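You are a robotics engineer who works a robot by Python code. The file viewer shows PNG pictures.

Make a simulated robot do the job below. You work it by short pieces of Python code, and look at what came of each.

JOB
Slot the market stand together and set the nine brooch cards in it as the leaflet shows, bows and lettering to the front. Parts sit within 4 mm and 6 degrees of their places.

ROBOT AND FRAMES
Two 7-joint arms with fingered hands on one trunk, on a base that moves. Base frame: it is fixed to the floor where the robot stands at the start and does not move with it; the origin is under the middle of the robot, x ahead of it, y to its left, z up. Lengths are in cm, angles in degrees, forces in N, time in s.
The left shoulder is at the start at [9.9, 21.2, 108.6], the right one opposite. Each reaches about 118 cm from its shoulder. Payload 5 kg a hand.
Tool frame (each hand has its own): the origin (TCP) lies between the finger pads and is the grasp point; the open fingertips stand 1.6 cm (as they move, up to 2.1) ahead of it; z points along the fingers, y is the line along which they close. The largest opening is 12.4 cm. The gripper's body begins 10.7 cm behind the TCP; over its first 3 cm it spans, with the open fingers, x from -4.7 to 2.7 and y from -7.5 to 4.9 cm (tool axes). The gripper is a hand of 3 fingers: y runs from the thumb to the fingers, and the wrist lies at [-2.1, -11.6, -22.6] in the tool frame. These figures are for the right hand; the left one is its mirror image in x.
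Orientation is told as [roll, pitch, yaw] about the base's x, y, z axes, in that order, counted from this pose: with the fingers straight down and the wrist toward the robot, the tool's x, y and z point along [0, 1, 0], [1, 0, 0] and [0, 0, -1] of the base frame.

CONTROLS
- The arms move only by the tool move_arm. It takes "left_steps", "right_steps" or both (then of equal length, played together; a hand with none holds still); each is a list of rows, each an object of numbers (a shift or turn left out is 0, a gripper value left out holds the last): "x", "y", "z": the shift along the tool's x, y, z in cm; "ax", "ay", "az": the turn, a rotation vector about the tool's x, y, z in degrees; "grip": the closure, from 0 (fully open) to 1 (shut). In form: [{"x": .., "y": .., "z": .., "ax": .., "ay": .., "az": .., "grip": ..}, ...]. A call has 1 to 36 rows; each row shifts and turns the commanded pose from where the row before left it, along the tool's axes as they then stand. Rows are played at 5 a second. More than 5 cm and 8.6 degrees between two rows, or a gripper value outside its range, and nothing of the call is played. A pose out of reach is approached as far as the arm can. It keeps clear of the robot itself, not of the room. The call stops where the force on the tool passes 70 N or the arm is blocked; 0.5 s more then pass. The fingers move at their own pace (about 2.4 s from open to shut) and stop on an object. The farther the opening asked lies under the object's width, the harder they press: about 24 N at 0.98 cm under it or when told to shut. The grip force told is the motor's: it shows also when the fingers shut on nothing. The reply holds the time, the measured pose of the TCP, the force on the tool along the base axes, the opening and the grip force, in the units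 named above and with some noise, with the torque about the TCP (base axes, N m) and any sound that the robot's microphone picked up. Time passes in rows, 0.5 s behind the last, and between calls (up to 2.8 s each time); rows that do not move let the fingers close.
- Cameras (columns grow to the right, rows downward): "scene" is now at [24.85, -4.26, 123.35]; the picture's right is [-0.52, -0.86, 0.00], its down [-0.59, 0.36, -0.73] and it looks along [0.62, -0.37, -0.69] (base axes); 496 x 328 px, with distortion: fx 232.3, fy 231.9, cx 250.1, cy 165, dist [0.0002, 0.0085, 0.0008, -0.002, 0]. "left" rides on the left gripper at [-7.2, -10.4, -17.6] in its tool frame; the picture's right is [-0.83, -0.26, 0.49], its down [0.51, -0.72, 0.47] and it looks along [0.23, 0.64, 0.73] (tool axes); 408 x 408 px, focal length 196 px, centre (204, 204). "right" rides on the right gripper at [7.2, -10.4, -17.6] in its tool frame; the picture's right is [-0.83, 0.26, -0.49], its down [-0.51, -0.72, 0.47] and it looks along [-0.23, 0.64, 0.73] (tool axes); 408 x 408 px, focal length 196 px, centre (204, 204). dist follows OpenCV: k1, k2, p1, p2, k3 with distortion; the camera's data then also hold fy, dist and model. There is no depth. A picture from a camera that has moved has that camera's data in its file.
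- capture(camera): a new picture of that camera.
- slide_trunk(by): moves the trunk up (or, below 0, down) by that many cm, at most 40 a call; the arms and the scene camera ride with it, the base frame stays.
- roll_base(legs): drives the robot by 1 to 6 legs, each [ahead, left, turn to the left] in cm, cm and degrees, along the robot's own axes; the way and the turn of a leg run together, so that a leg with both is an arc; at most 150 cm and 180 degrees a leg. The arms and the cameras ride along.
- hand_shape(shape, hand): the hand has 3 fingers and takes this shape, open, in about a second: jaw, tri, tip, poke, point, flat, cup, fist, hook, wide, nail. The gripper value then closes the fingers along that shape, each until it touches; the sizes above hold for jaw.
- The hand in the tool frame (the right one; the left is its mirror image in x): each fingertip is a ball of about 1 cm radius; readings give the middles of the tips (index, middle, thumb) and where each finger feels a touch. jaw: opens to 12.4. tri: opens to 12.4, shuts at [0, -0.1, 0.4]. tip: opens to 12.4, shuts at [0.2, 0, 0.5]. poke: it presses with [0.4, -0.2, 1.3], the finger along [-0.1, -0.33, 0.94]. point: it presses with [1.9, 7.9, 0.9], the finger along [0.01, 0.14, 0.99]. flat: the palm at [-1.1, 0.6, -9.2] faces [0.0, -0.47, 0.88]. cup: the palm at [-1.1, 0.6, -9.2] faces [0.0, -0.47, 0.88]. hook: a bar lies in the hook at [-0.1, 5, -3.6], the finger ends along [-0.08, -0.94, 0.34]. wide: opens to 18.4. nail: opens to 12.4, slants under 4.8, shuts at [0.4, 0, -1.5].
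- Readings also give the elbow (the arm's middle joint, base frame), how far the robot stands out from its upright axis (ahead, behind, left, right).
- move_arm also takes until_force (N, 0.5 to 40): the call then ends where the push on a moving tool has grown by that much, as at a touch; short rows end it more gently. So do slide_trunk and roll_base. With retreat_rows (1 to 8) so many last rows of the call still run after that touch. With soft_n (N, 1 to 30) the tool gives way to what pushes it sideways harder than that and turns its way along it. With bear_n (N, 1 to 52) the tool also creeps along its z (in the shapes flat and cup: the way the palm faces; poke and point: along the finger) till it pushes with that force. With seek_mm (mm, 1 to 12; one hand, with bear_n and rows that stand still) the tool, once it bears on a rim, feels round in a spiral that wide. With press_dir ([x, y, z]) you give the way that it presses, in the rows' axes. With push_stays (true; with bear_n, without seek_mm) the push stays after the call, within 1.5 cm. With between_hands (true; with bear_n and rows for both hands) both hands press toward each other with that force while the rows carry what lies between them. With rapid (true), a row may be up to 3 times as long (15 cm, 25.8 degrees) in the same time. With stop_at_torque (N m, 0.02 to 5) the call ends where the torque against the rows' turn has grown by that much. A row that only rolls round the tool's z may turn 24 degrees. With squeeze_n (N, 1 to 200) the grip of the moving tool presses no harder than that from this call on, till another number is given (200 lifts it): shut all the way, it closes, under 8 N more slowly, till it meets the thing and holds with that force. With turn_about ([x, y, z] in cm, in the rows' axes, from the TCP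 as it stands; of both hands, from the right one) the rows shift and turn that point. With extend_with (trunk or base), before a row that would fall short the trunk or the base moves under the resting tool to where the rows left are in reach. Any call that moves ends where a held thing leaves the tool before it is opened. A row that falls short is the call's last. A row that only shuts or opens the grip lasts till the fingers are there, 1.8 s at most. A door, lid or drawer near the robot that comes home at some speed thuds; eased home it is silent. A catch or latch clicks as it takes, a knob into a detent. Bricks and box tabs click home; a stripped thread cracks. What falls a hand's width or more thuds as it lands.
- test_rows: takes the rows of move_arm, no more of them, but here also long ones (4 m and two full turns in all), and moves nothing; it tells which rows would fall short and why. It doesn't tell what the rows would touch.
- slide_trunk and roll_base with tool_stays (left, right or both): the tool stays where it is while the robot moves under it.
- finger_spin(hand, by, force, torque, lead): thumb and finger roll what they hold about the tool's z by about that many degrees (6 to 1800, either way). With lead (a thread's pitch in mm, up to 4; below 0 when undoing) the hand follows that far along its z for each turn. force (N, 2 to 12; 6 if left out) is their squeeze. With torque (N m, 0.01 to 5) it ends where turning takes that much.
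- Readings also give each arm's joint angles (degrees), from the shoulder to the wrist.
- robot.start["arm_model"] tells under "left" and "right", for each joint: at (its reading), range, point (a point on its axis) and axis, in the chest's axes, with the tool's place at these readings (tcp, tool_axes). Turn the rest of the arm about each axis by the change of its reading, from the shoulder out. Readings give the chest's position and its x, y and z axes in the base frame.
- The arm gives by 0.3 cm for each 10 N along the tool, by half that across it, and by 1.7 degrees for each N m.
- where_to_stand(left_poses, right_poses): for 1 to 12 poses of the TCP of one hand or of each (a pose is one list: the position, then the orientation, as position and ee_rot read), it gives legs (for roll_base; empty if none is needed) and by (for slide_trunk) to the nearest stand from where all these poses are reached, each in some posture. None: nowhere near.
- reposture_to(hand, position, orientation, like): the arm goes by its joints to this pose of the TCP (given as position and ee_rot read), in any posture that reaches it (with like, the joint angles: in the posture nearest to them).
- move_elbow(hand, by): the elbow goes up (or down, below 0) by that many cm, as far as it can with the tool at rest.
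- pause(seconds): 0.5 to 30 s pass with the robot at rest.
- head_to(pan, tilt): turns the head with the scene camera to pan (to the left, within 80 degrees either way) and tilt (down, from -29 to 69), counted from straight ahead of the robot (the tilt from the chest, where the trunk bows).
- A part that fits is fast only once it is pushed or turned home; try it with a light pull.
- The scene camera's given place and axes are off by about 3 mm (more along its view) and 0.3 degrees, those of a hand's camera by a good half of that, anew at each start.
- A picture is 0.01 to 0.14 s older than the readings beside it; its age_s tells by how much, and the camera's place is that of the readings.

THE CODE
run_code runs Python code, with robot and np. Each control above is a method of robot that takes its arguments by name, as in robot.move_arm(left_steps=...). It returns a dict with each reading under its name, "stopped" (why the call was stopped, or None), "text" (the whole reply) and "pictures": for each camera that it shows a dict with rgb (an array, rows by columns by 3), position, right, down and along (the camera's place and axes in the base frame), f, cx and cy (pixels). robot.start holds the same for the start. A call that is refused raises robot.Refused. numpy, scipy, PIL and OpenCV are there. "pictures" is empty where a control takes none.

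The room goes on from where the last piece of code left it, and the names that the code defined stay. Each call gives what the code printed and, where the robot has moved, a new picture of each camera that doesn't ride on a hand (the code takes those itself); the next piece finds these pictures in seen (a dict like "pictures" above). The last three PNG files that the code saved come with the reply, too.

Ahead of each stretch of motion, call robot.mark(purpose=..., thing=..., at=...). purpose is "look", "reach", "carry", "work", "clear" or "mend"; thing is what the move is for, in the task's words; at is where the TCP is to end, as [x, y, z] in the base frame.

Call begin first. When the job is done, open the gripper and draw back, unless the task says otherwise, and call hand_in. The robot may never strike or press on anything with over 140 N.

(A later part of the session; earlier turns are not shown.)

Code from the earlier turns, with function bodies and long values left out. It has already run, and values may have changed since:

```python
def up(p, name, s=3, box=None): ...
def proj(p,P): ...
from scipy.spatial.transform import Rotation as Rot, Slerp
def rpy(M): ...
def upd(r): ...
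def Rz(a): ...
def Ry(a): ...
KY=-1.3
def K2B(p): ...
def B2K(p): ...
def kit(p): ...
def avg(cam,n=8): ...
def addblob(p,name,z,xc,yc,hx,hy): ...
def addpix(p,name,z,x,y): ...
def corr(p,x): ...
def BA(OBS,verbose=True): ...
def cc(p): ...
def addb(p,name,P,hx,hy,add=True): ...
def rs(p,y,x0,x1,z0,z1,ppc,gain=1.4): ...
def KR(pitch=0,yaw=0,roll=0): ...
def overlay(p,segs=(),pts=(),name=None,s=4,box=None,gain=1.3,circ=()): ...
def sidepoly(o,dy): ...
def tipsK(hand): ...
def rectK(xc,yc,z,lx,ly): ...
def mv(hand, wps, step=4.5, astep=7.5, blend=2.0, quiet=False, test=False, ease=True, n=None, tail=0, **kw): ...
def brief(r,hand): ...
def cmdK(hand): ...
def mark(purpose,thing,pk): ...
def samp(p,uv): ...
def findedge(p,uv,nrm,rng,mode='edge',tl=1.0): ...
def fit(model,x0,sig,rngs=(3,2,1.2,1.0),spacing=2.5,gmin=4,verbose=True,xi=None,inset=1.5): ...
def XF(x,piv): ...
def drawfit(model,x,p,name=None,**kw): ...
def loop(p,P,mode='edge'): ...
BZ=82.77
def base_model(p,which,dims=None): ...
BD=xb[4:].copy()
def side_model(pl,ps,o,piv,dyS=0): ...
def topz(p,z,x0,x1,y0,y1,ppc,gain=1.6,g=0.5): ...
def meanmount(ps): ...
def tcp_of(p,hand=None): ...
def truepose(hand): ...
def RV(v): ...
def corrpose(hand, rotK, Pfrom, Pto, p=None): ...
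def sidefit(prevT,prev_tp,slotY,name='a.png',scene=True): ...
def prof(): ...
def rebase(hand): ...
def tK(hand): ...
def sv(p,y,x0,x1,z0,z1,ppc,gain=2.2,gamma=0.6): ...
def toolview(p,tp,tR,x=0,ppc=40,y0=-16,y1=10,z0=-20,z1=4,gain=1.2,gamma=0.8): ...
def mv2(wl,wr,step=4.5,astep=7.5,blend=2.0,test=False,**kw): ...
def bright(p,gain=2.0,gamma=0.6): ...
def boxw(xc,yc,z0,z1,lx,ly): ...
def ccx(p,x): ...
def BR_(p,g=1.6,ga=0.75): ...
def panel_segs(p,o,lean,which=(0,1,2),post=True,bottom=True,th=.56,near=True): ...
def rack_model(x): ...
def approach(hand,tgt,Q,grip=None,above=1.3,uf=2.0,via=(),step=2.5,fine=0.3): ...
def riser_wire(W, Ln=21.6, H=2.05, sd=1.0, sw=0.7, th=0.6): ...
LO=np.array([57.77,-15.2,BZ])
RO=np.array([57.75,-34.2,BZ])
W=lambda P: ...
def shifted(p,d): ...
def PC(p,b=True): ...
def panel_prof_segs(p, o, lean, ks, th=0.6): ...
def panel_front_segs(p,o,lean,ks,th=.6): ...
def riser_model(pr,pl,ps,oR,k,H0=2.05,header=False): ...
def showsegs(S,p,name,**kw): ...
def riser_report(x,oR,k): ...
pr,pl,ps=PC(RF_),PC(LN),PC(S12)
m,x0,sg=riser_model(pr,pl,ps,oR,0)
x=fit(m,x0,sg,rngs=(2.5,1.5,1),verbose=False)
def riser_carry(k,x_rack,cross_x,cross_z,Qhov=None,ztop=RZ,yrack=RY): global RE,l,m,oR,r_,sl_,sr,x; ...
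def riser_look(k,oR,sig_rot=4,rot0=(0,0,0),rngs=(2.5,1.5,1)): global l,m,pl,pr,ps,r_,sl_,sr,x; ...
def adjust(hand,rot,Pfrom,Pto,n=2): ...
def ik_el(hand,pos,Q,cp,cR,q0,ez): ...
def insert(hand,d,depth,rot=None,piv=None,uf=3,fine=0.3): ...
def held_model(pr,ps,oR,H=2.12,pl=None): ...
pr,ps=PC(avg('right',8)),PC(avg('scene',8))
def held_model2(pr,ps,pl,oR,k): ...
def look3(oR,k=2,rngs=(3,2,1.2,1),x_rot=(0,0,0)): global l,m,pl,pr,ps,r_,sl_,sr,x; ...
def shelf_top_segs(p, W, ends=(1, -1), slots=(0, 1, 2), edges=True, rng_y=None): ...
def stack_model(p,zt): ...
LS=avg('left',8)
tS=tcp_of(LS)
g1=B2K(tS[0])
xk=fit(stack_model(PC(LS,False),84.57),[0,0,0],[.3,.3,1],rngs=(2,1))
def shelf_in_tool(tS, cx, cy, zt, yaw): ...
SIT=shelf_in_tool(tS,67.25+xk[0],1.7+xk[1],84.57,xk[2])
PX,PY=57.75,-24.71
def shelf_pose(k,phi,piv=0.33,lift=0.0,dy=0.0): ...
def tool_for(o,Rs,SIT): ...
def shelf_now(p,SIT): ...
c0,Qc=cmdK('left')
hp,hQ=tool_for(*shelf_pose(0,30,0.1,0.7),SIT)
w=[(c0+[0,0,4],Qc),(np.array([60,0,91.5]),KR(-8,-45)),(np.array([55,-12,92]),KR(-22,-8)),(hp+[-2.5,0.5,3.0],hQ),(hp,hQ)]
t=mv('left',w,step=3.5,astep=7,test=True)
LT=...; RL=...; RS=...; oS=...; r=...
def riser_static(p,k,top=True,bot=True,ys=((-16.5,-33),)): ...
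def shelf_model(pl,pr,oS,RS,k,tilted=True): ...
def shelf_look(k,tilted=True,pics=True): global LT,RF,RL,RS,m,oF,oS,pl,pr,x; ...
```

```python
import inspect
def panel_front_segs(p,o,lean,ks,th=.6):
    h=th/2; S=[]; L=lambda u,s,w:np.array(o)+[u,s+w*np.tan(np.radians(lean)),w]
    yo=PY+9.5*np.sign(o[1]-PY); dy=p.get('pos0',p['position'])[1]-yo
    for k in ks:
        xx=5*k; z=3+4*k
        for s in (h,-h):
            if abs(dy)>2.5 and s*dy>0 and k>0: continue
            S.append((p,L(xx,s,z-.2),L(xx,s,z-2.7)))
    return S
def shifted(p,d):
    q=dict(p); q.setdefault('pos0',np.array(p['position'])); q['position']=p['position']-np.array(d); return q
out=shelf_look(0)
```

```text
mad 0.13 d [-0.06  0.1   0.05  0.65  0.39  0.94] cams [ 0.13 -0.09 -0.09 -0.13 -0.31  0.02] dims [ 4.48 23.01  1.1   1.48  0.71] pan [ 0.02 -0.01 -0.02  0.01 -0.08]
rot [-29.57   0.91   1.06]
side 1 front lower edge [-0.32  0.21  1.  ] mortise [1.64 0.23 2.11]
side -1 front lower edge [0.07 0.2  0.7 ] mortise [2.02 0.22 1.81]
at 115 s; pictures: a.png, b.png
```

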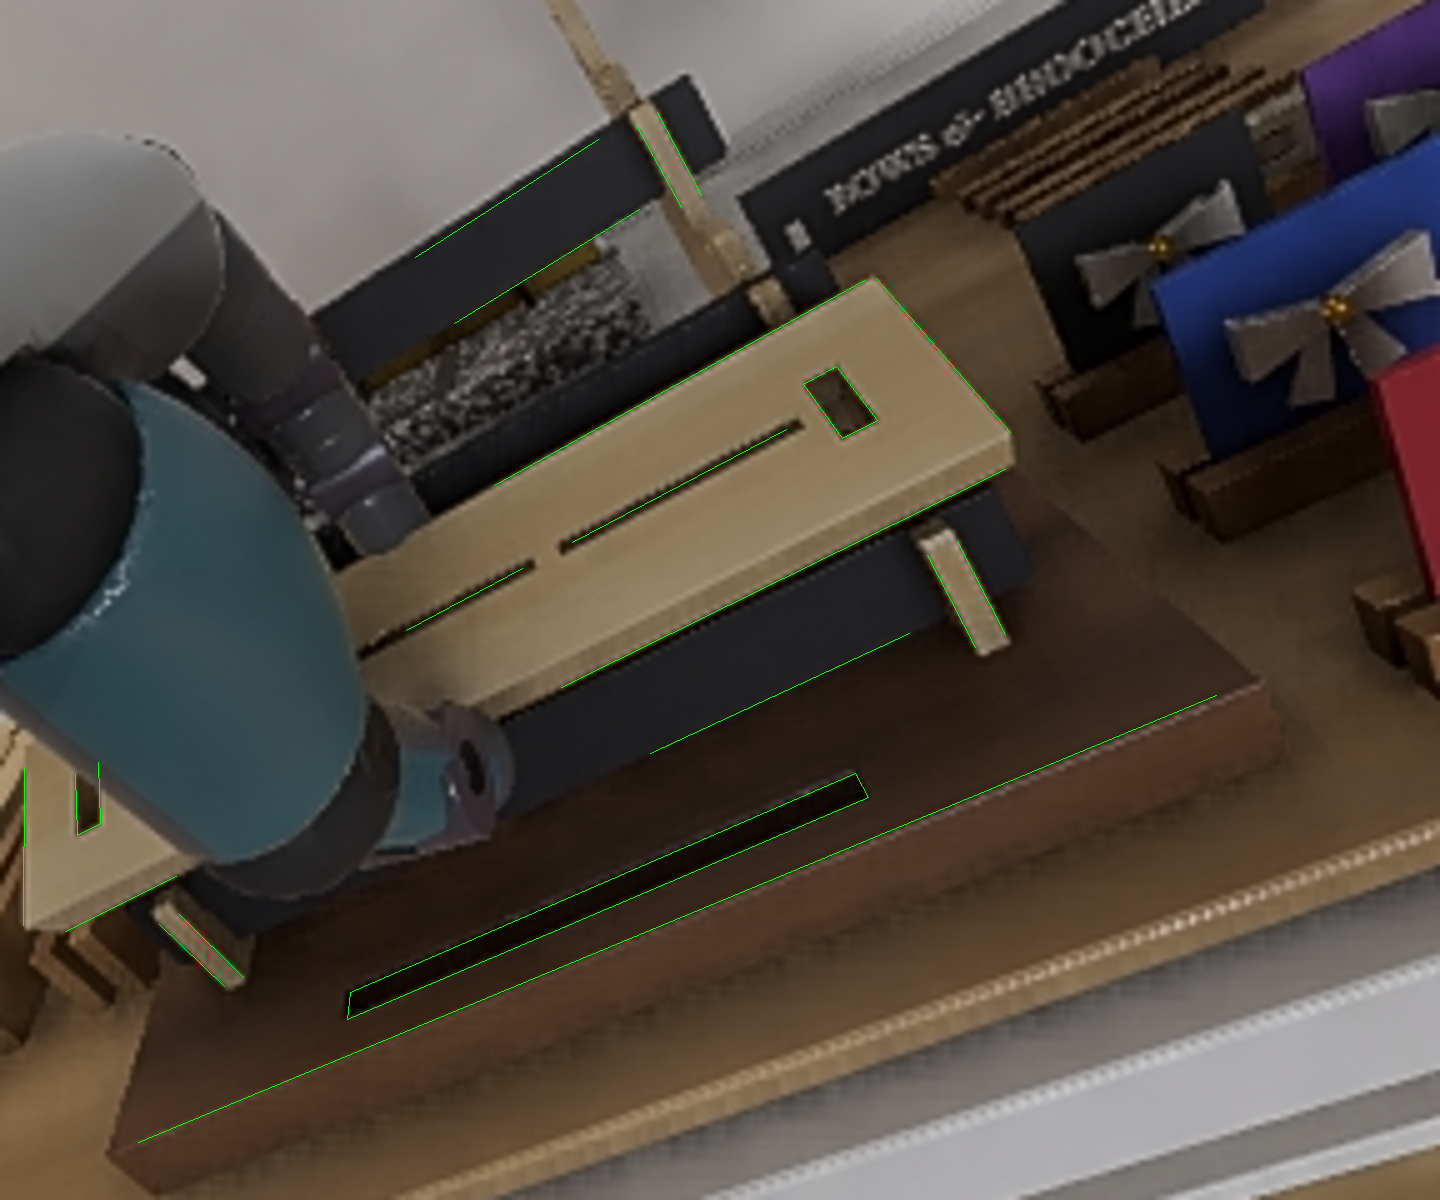

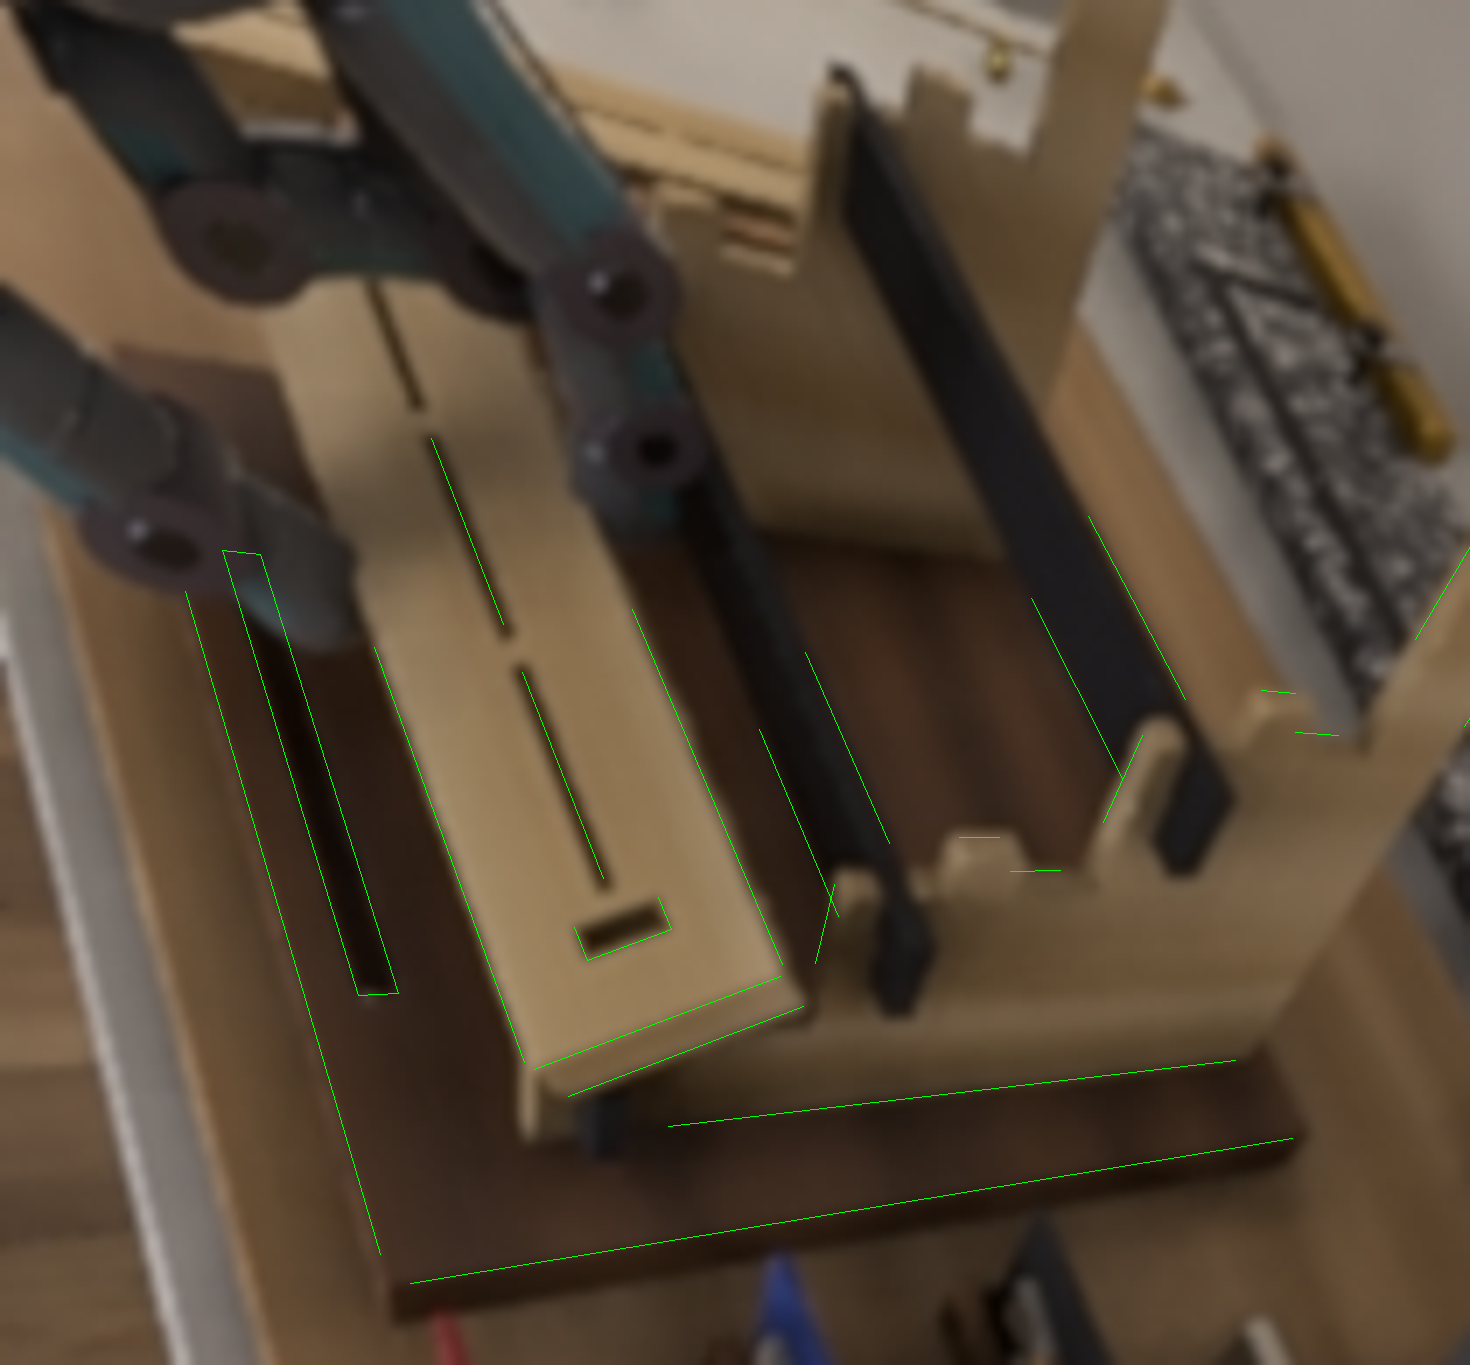

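```python
def shelf_adjust(k,piv,lift,phi=None,n=3):
    e=Rot.from_matrix(RF).as_euler('yxz',degrees=True)
    Rt=Ry(e[0] if phi is None else -phi); rot=Rot.from_matrix(Rt@RF.T).as_rotvec(degrees=True)
    cur=oF+RF@np.array([-2.25,0,-1.1]); z=3+4*k
    tgt=np.array([PX+5*k+piv+(x[17]+x[19])/2,PY+(x[18]+x[20])/2+z*np.tan(np.radians(x[21])),BZ+z+lift])
    print('rot',rot.round(2),'shift',(tgt-cur).round(2))
    # express in the left camera's (hand's) own frame: add that camera's fitted shift
    d=x[6:9]
    mark('carry','shelf',tK('left')+tgt-cur)
    return adjust('left',rot,cur+d,tgt+d,n)
r=shelf_adjust(0,0.3,0.4); brief(r,'left')
# keep the fitted grip
SIT_old=SIT; t,Q=tcp_of(LT); SIT=(Q.T@(K2B(oF+x[6:9])-t),Q.T@Rz(KY)@RF)
out=shelf_look(0)
```

```text
rot [-0.91 -0.01 -1.06] shift [ 0.42 -0.21 -0.45]
left K [ 59.74 -24.4   88.09] rot [-1.7, -30.0, -0.4] F [-0.7, -0.3, -1.2] M [-0.02, -0.01, -0.02] gap 3.78 gf 24.4 t 115.5 stop None ['left_touch: [[-0.08, 2.15, 0.59], -, [-0.01, -2.2, 0.41]]']
mad 0.12 d [-0.13  0.14  0.15  0.02  0.06  0.  ] cams [ 0.12 -0.14 -0.15 -0.12 -0.29  0.  ] dims [ 4.47 22.99  1.1   1.48  0.71] pan [ 0.02 -0.01 -0.02  0.01 -0.15]
rot [-29.6   -0.09   0.05]
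side 1 front lower edge [ 0.47 -0.    0.34] mortise [2.43 0.   1.45]
side -1 front lower edge [ 0.53 -0.02  0.37] mortise [ 2.49 -0.02  1.48]
at 116 s; pictures: scene, a.png, b.png
```

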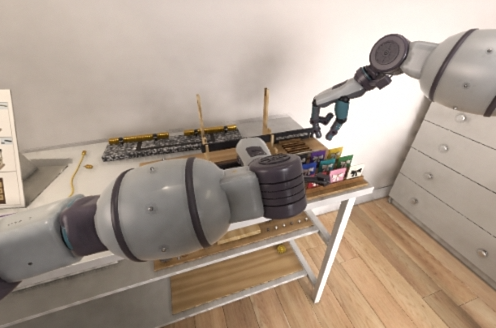

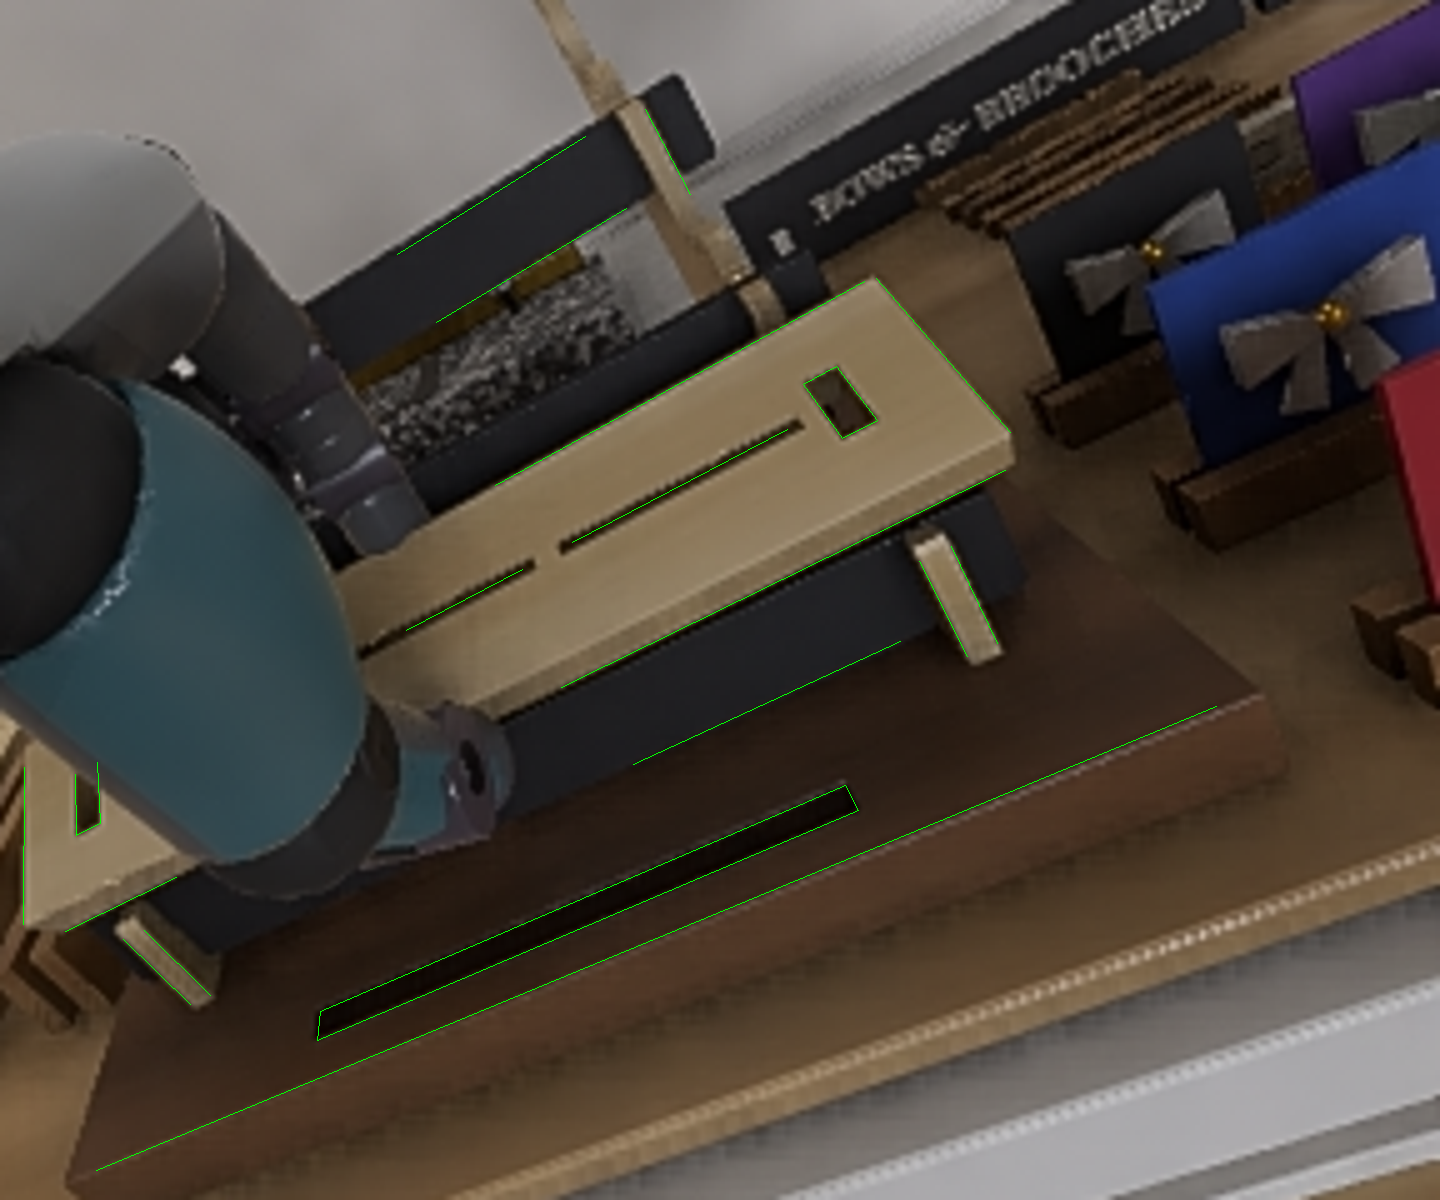

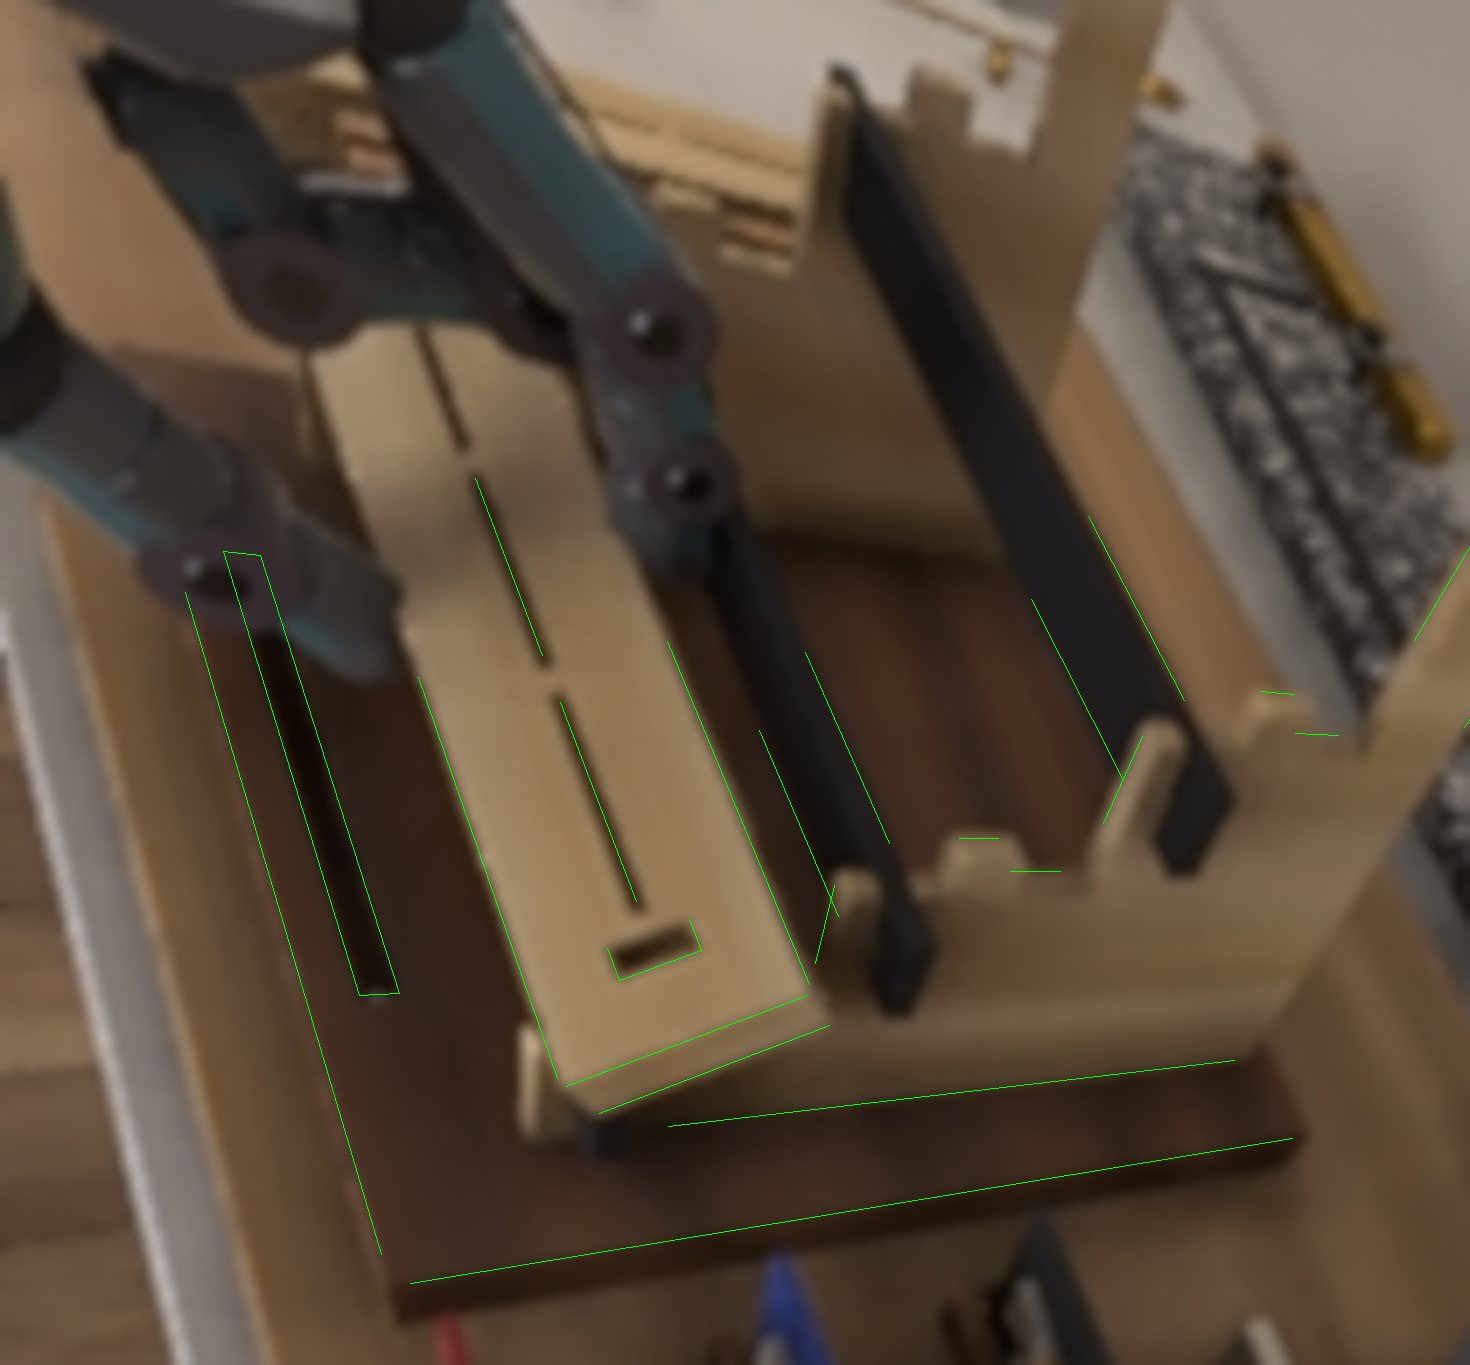

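```python
mark('carry','shelf',tK('left')+[-0.2,0,-0.35])
r,dz=insert('left',(-0.19,0.0),0.5,uf=2.0,fine=0.12); brief(r,'left')
out=shelf_look(0)
```

```text
left went down 0.28 of 0.5 at [ 59.54 -24.29  87.7 ] aim [ 59.56 -24.49] F [-0.4, 0.4, -0.3] M [0.04, 0.02, -0.02] stopped stopped in row 6 (left hand): the force on the tool changed  gap 3.77 []
left K [ 59.44 -24.33  87.72] rot [-1.7, -30.0, -0.4] F [-0.4, 0.4, -0.3] M [0.04, 0.02, -0.02] gap 3.77 gf 23.4 t 117.4 stop stopped in row 6 (left hand): the force on the tool changed by as much as was asked; the commanded pose now lies on the row's line, as far along as the tool got ['left_touch: [[-0.08, 2.32, 0.49], -, [-0.1, -2.14, 0.41]]', "stopped in row 6 (left hand): the force on the tool changed by as much as was asked; the commanded pose now lies on the row's line, as far along as the tool got"]
mad 0.13 d [-0.14 -0.06  0.16  0.69  0.5   1.61] cams [ 0.17  0.02 -0.14 -0.12 -0.29  0.01] dims [ 4.47 23.02  1.09  1.48  0.7 ] pan [ 0.01 -0.   -0.03  0.01 -0.14]
rot [-29.18   0.59   1.63]
side 1 front lower edge [-0.01 -0.03  0.19] mortise [1.95 0.02 1.28]
side -1 front lower edge [ 0.57 -0.03 -0.01] mortise [2.54 0.01 1.09]
at 117 s; pictures: scene, a.png, b.png
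```

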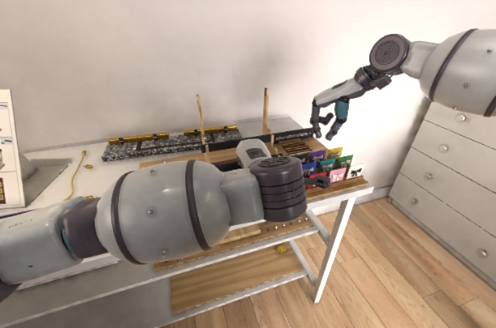

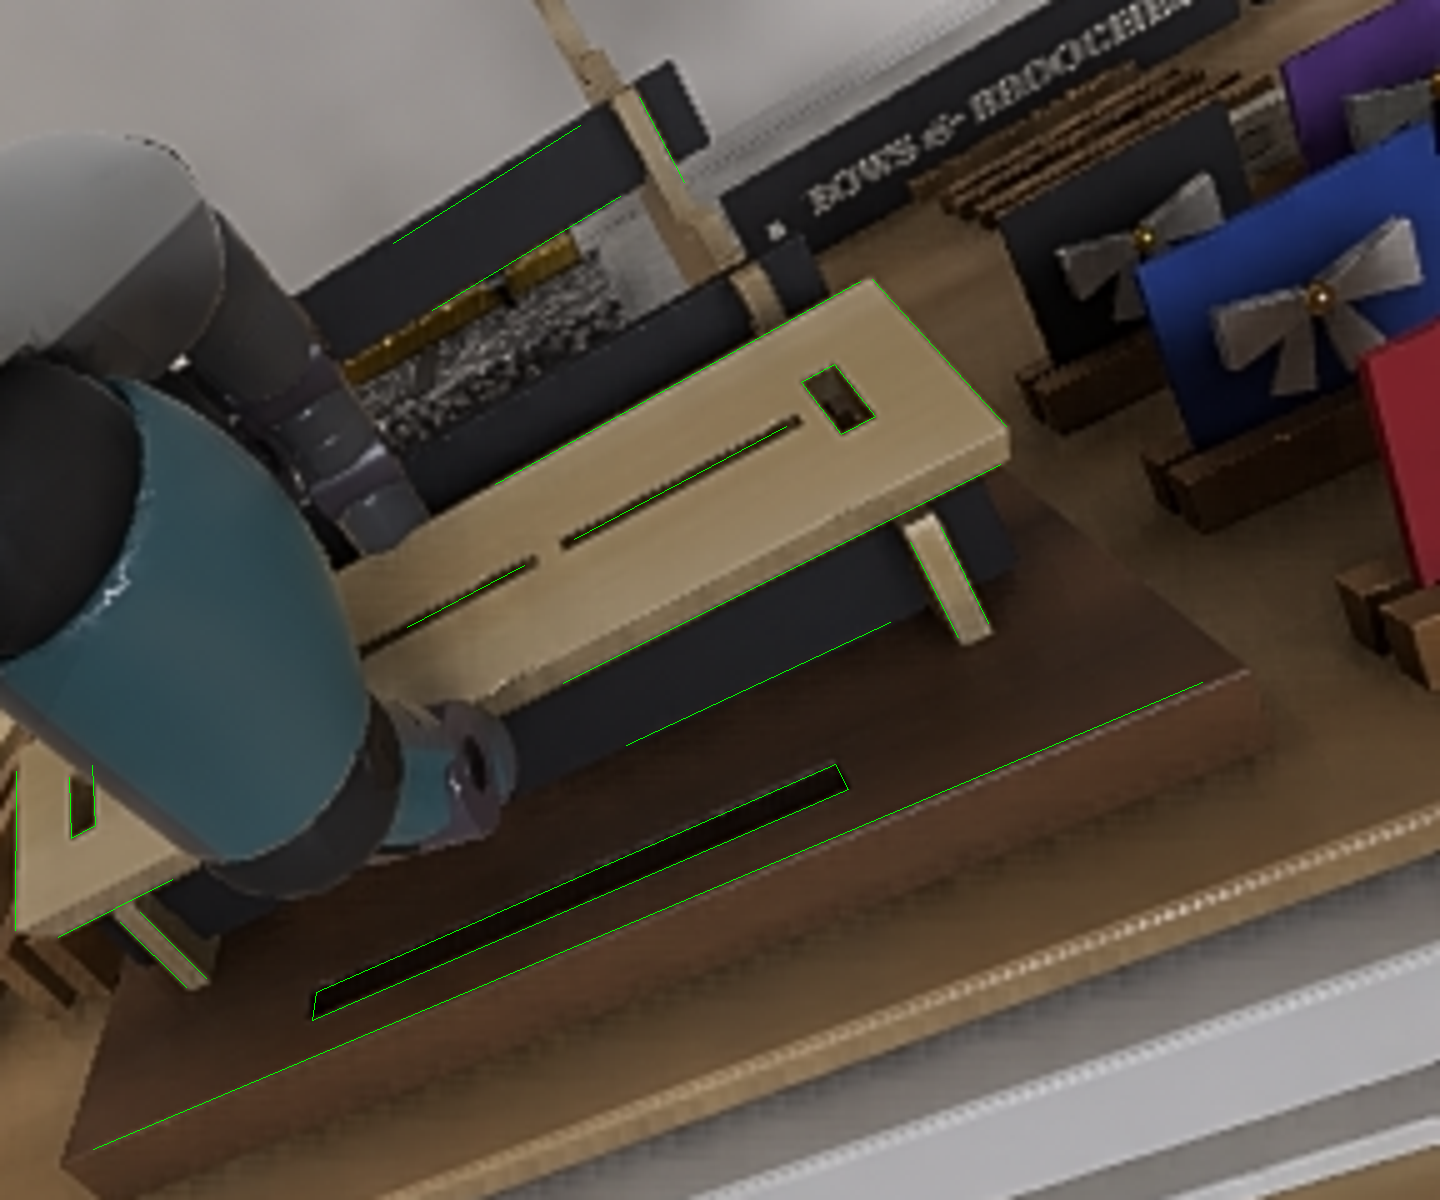

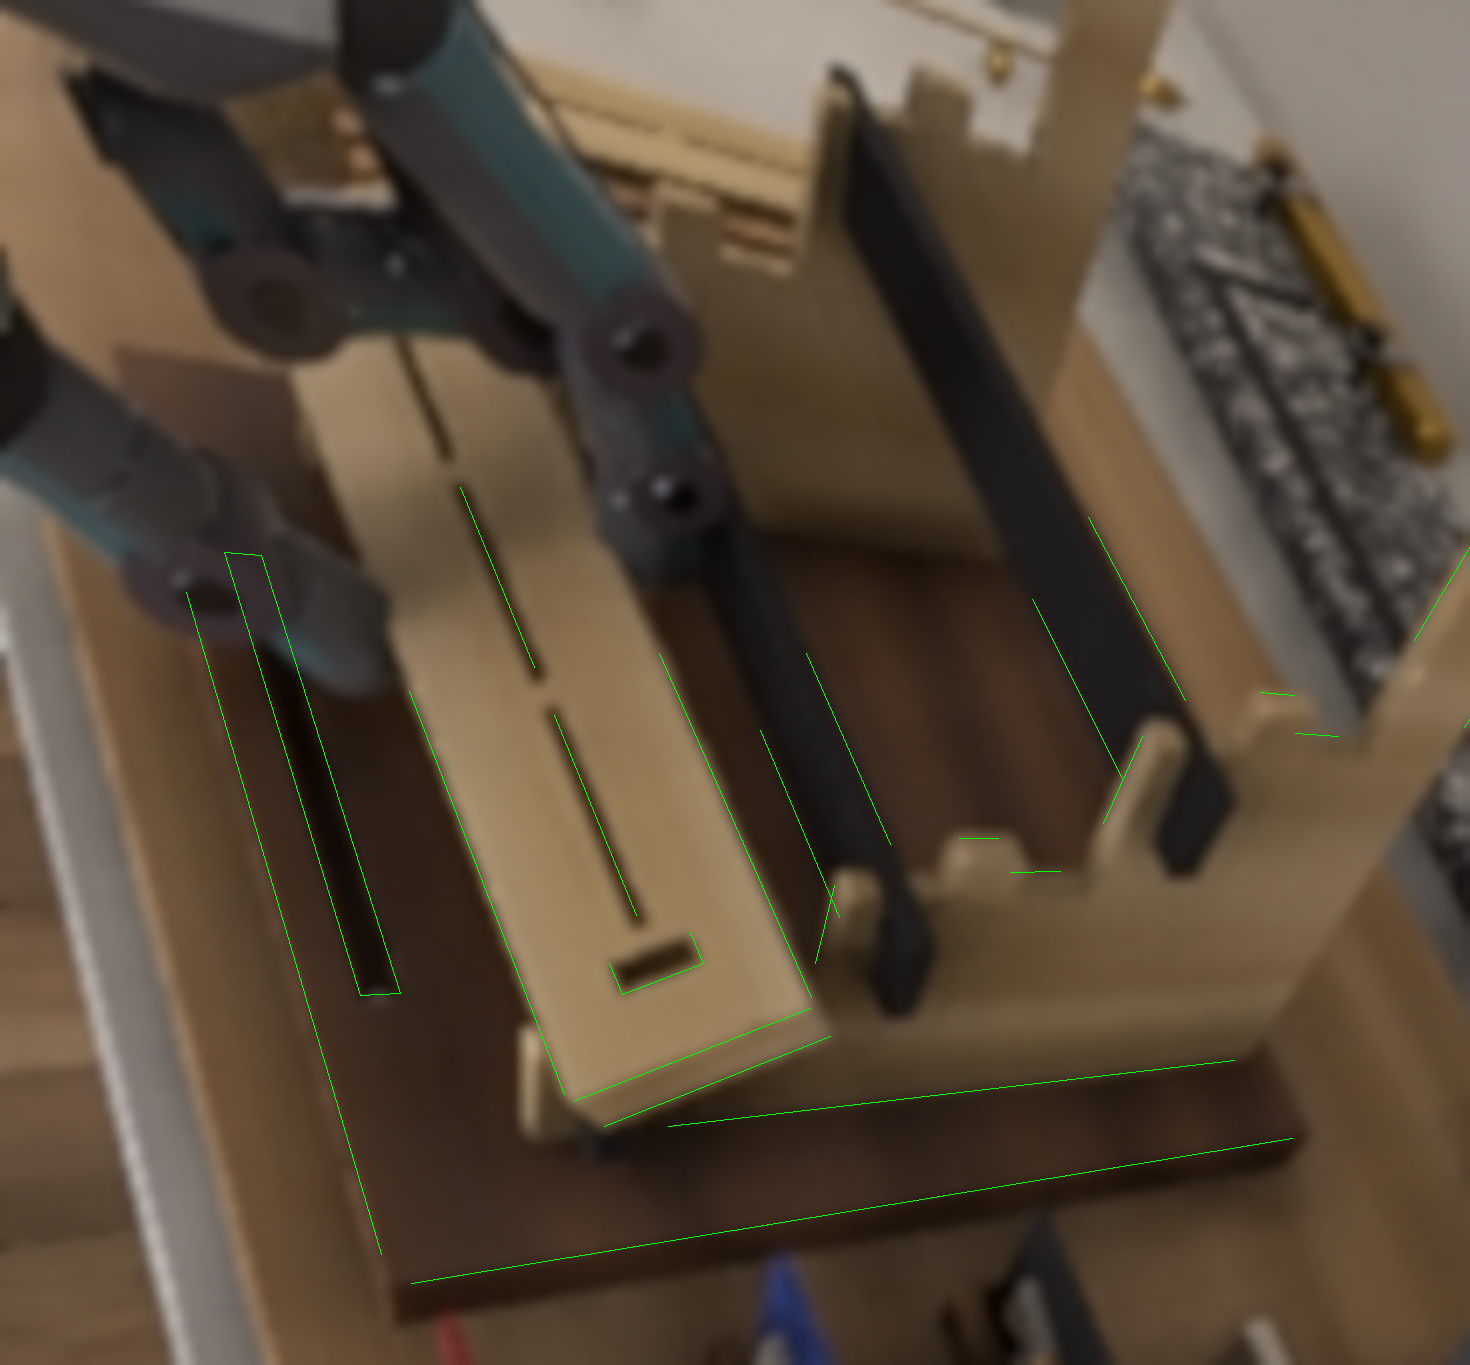

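```python
shelf_model0=shelf_model
def shelf_model(pl,pr,oS,RS,k,tilted=True):
    m0,x0,sg=shelf_model0(pl,pr,oS,RS,k,tilted)
    def m(x):
        S=m0(x); Rr=RV(x[3:6])@RS; W=lambda P:np.array(P,float)@Rr.T+oS+x[:3]; b=shifted(pr,x[9:12]); h=x[12]/2
        S+=[(b,W((0,3.6,0)),W((0,6.6,0)),'dark'),(b,W((-h,2.5,0)),W((-h,7.0,0)))]
        return S
    sg=sg.copy(); sg[3:6]=1.5
    return m,x0,sg
out=shelf_look(0,pics=False)
showsegs(m(x),pr,'b.png',s=12,box=(20,50,130,170)); showsegs(m(x),pl,'a.png',s=14,box=(115,255,195,335))
print(pl['position'],pr['position'])
```

```text
mad 0.14 d [-0.13 -0.06  0.16  0.67  0.5   1.56] cams [ 0.16  0.02 -0.14 -0.12 -0.3   0.01] dims [ 4.47 23.03  1.09  1.48  0.7 ] pan [ 0.01 -0.01 -0.03  0.01 -0.14]
rot [-29.18   0.57   1.59]
side 1 front lower edge [ 0.   -0.02  0.18] mortise [1.97 0.02 1.28]
side -1 front lower edge [ 0.57 -0.03 -0.01] mortise [2.54 0.01 1.09]
[ 41.73456915 -31.35451613  97.9096361 ] [ 53.22828122 -52.17775205 110.40236422]
at 117 s; pictures: b.png, a.png
```

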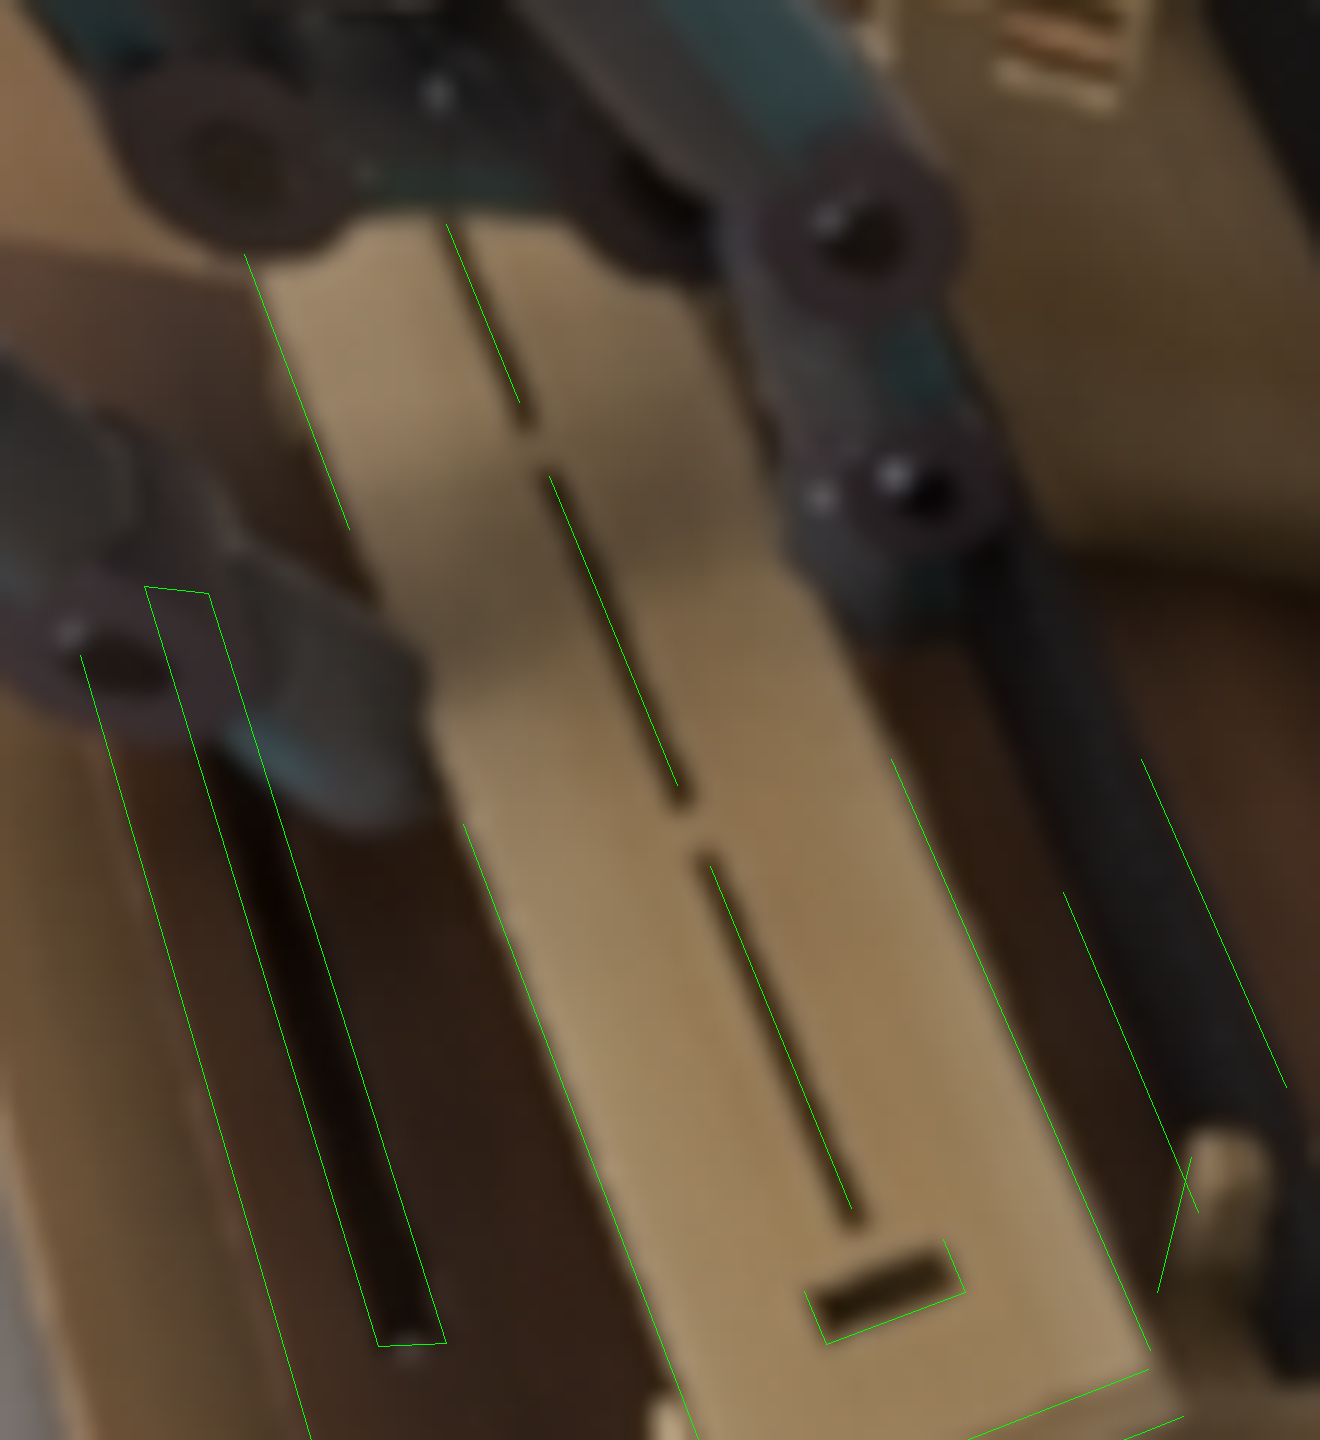

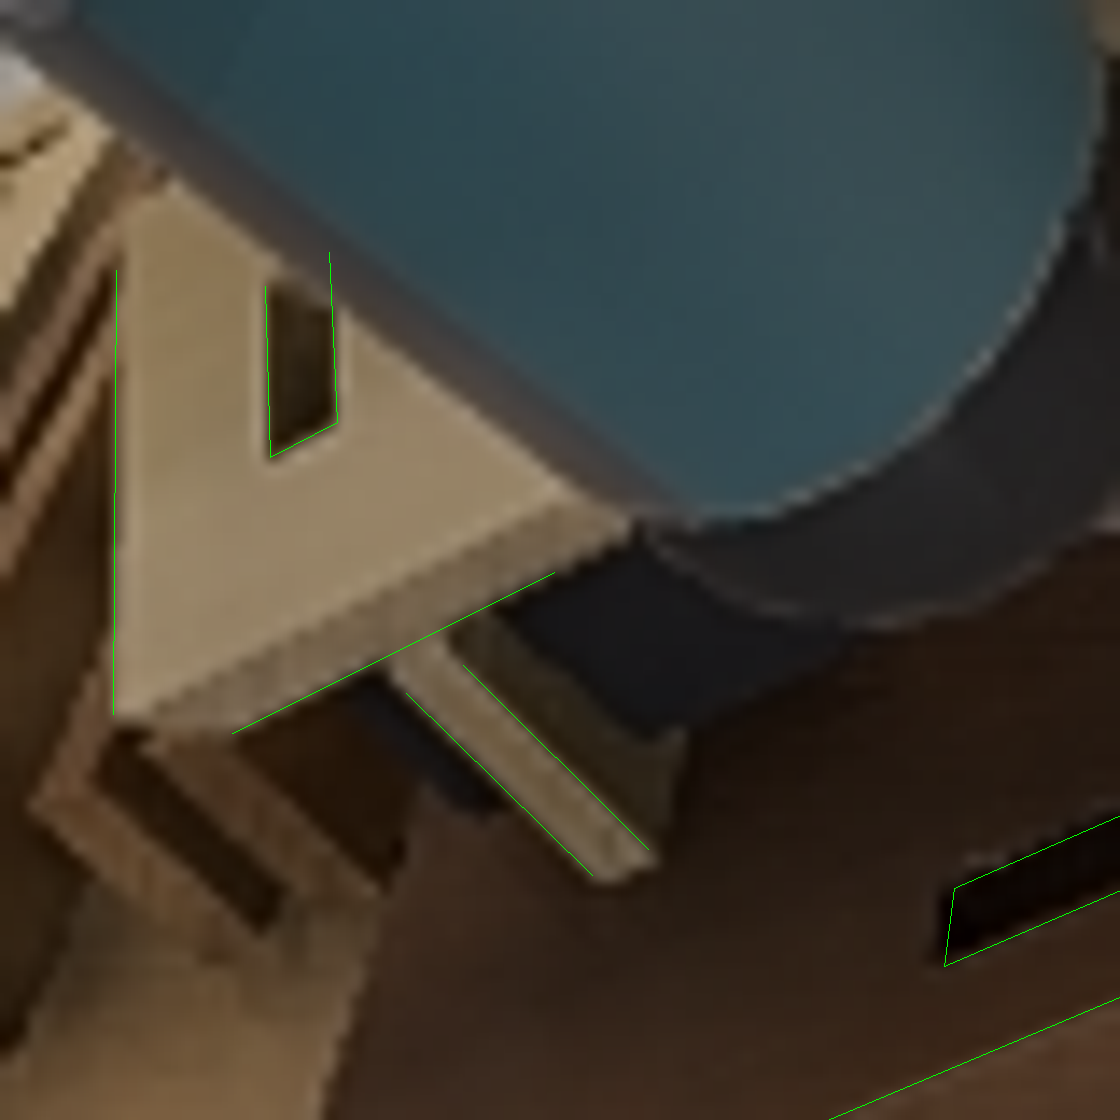

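```python
mark('mend','shelf',tK('left')+[0,0,0.25])
rebase('left'); c0,Qc=cmdK('left')
r=mv('left',[(c0+[0,0,0.28],Qc)],step=1,n=1)
out=shelf_look(0,pics=False)
```

```text
left K [ 59.39 -24.47  87.87] rot [-1.8, -30.0, -0.3] F [-0.2, -0.1, -0.3] M [-0.01, 0.02, 0.01] gap 3.74 gf 24.4 t 117.9 stop None ['left_touch: [[-0.12, 2.28, 0.48], -, [-0.03, -2.12, 0.38]]']
mad 0.13 d [-0.07  0.03  0.17 -0.59  0.2   1.05] cams [ 0.1  -0.07 -0.15 -0.12 -0.3   0.01] dims [ 4.47 23.03  1.11  1.47  0.69] pan [ 0.02 -0.01 -0.02  0.01 -0.09]
rot [-29.43  -0.82   1.05]
side 1 front lower edge [ 0.12 -0.04  0.21] mortise [2.08 0.01 1.32]
side -1 front lower edge [ 0.51 -0.05  0.48] mortise [2.47 0.   1.59]
at 118 s; pictures: scene
```

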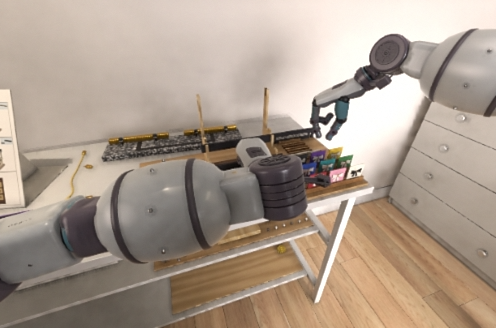

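```python
def keepSIT():
    global SIT
    t,Q=tcp_of(LT); SIT=(Q.T@(K2B(oF+x[6:9])-t),Q.T@Rz(KY)@RF)
keepSIT()
r=shelf_adjust(0,0.29,0.28,n=2); brief(r,'left')
out=shelf_look(0,pics=False)
```

```text
rot [ 0.82  0.01 -1.05] shift [-0.03  0.04 -0.07]
left K [ 59.39 -24.5   87.83] rot [-1.1, -30.1, -1.7] F [0.5, -0.3, -1.4] M [0.01, -0.02, 0.01] gap 3.74 gf 24.3 t 118.6 stop None ['left_touch: [[-0.07, 2.32, 0.52], -, [-0.08, -2.18, 0.36]]']
mad 0.14 d [-0.08  0.08  0.16 -0.05  0.14  0.  ] cams [ 0.08 -0.07 -0.16 -0.11 -0.29  0.  ] dims [ 4.47 23.03  1.09  1.47  0.69] pan [ 0.02 -0.01 -0.03  0.01 -0.15]
rot [-29.62  -0.2   -0.02]
side 1 front lower edge [ 0.3  -0.02  0.26] mortise [ 2.26 -0.01  1.37]
side -1 front lower edge [ 0.34 -0.04  0.33] mortise [ 2.3  -0.04  1.44]
at 119 s; pictures: scene
```

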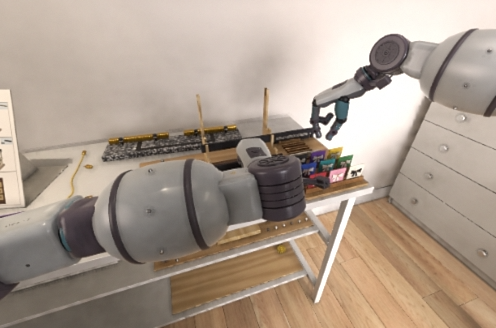

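```python
keepSIT()
mark('carry','shelf',tK('left')+[0,0,-0.3])
r,dz=insert('left',(-0.02,0.0),0.33,uf=2.0,fine=0.13)
out=shelf_look(0,pics=False)
```

```text
left went down 0.16 of 0.33 at [ 59.61 -24.43  87.74] aim [ 59.47 -24.4 ] F [-0.1, -0.8, 0.4] M [0.01, 0.01, -0.03] stopped None gap 3.76 []
mad 0.12 d [-0.18  0.1   0.13  0.37  0.05 -0.07] cams [ 0.18 -0.1  -0.12 -0.13 -0.3   0.01] dims [ 4.46 23.01  1.09  1.47  0.7 ] pan [ 0.02 -0.01 -0.03  0.   -0.09]
rot [-29.5    0.16  -0.12]
side 1 front lower edge [ 0.33 -0.01  0.14] mortise [ 2.29 -0.02  1.24]
side -1 front lower edge [ 0.34 -0.02  0.08] mortise [ 2.3  -0.03  1.19]
at 120 s; pictures: scene
```

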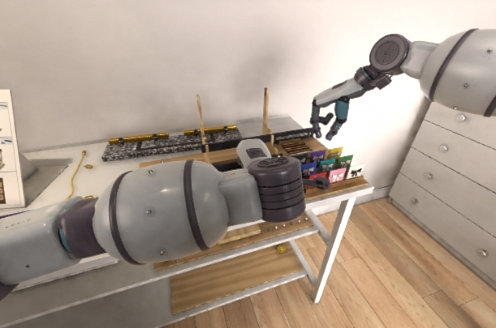

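```python
mark('carry','shelf',tK('left'))
r=upd(robot.move_arm(left_steps=[{'grip':0.617},{}])); brief(r,'left'); print(r['left_fingertips'])
LT=avg('left',8); RL=avg('right',8)
overlay(PC(LT,False),name='a.png',s=5,box=(120,120,408,360),gain=1.2); overlay(PC(RL,False),name='b.png',s=7,box=(0,20,210,215),gain=1.2);
```

```text
left K [ 59.38 -24.39  87.7 ] rot [-1.0, -30.1, -1.8] F [0.5, 0.2, -0.4] M [0.0, 0.03, -0.01] gap 4.78 gf 0.0 t 121.0 stop None ['left_touch: [[-0.49, 4.27, 0.79], -, -]']
[[-0.04, 3.3, 0.48], [1.38, -0.36, -6.84], [0.0, -3.43, 0.33]]
at 121 s; pictures: scene, a.png, b.png
```

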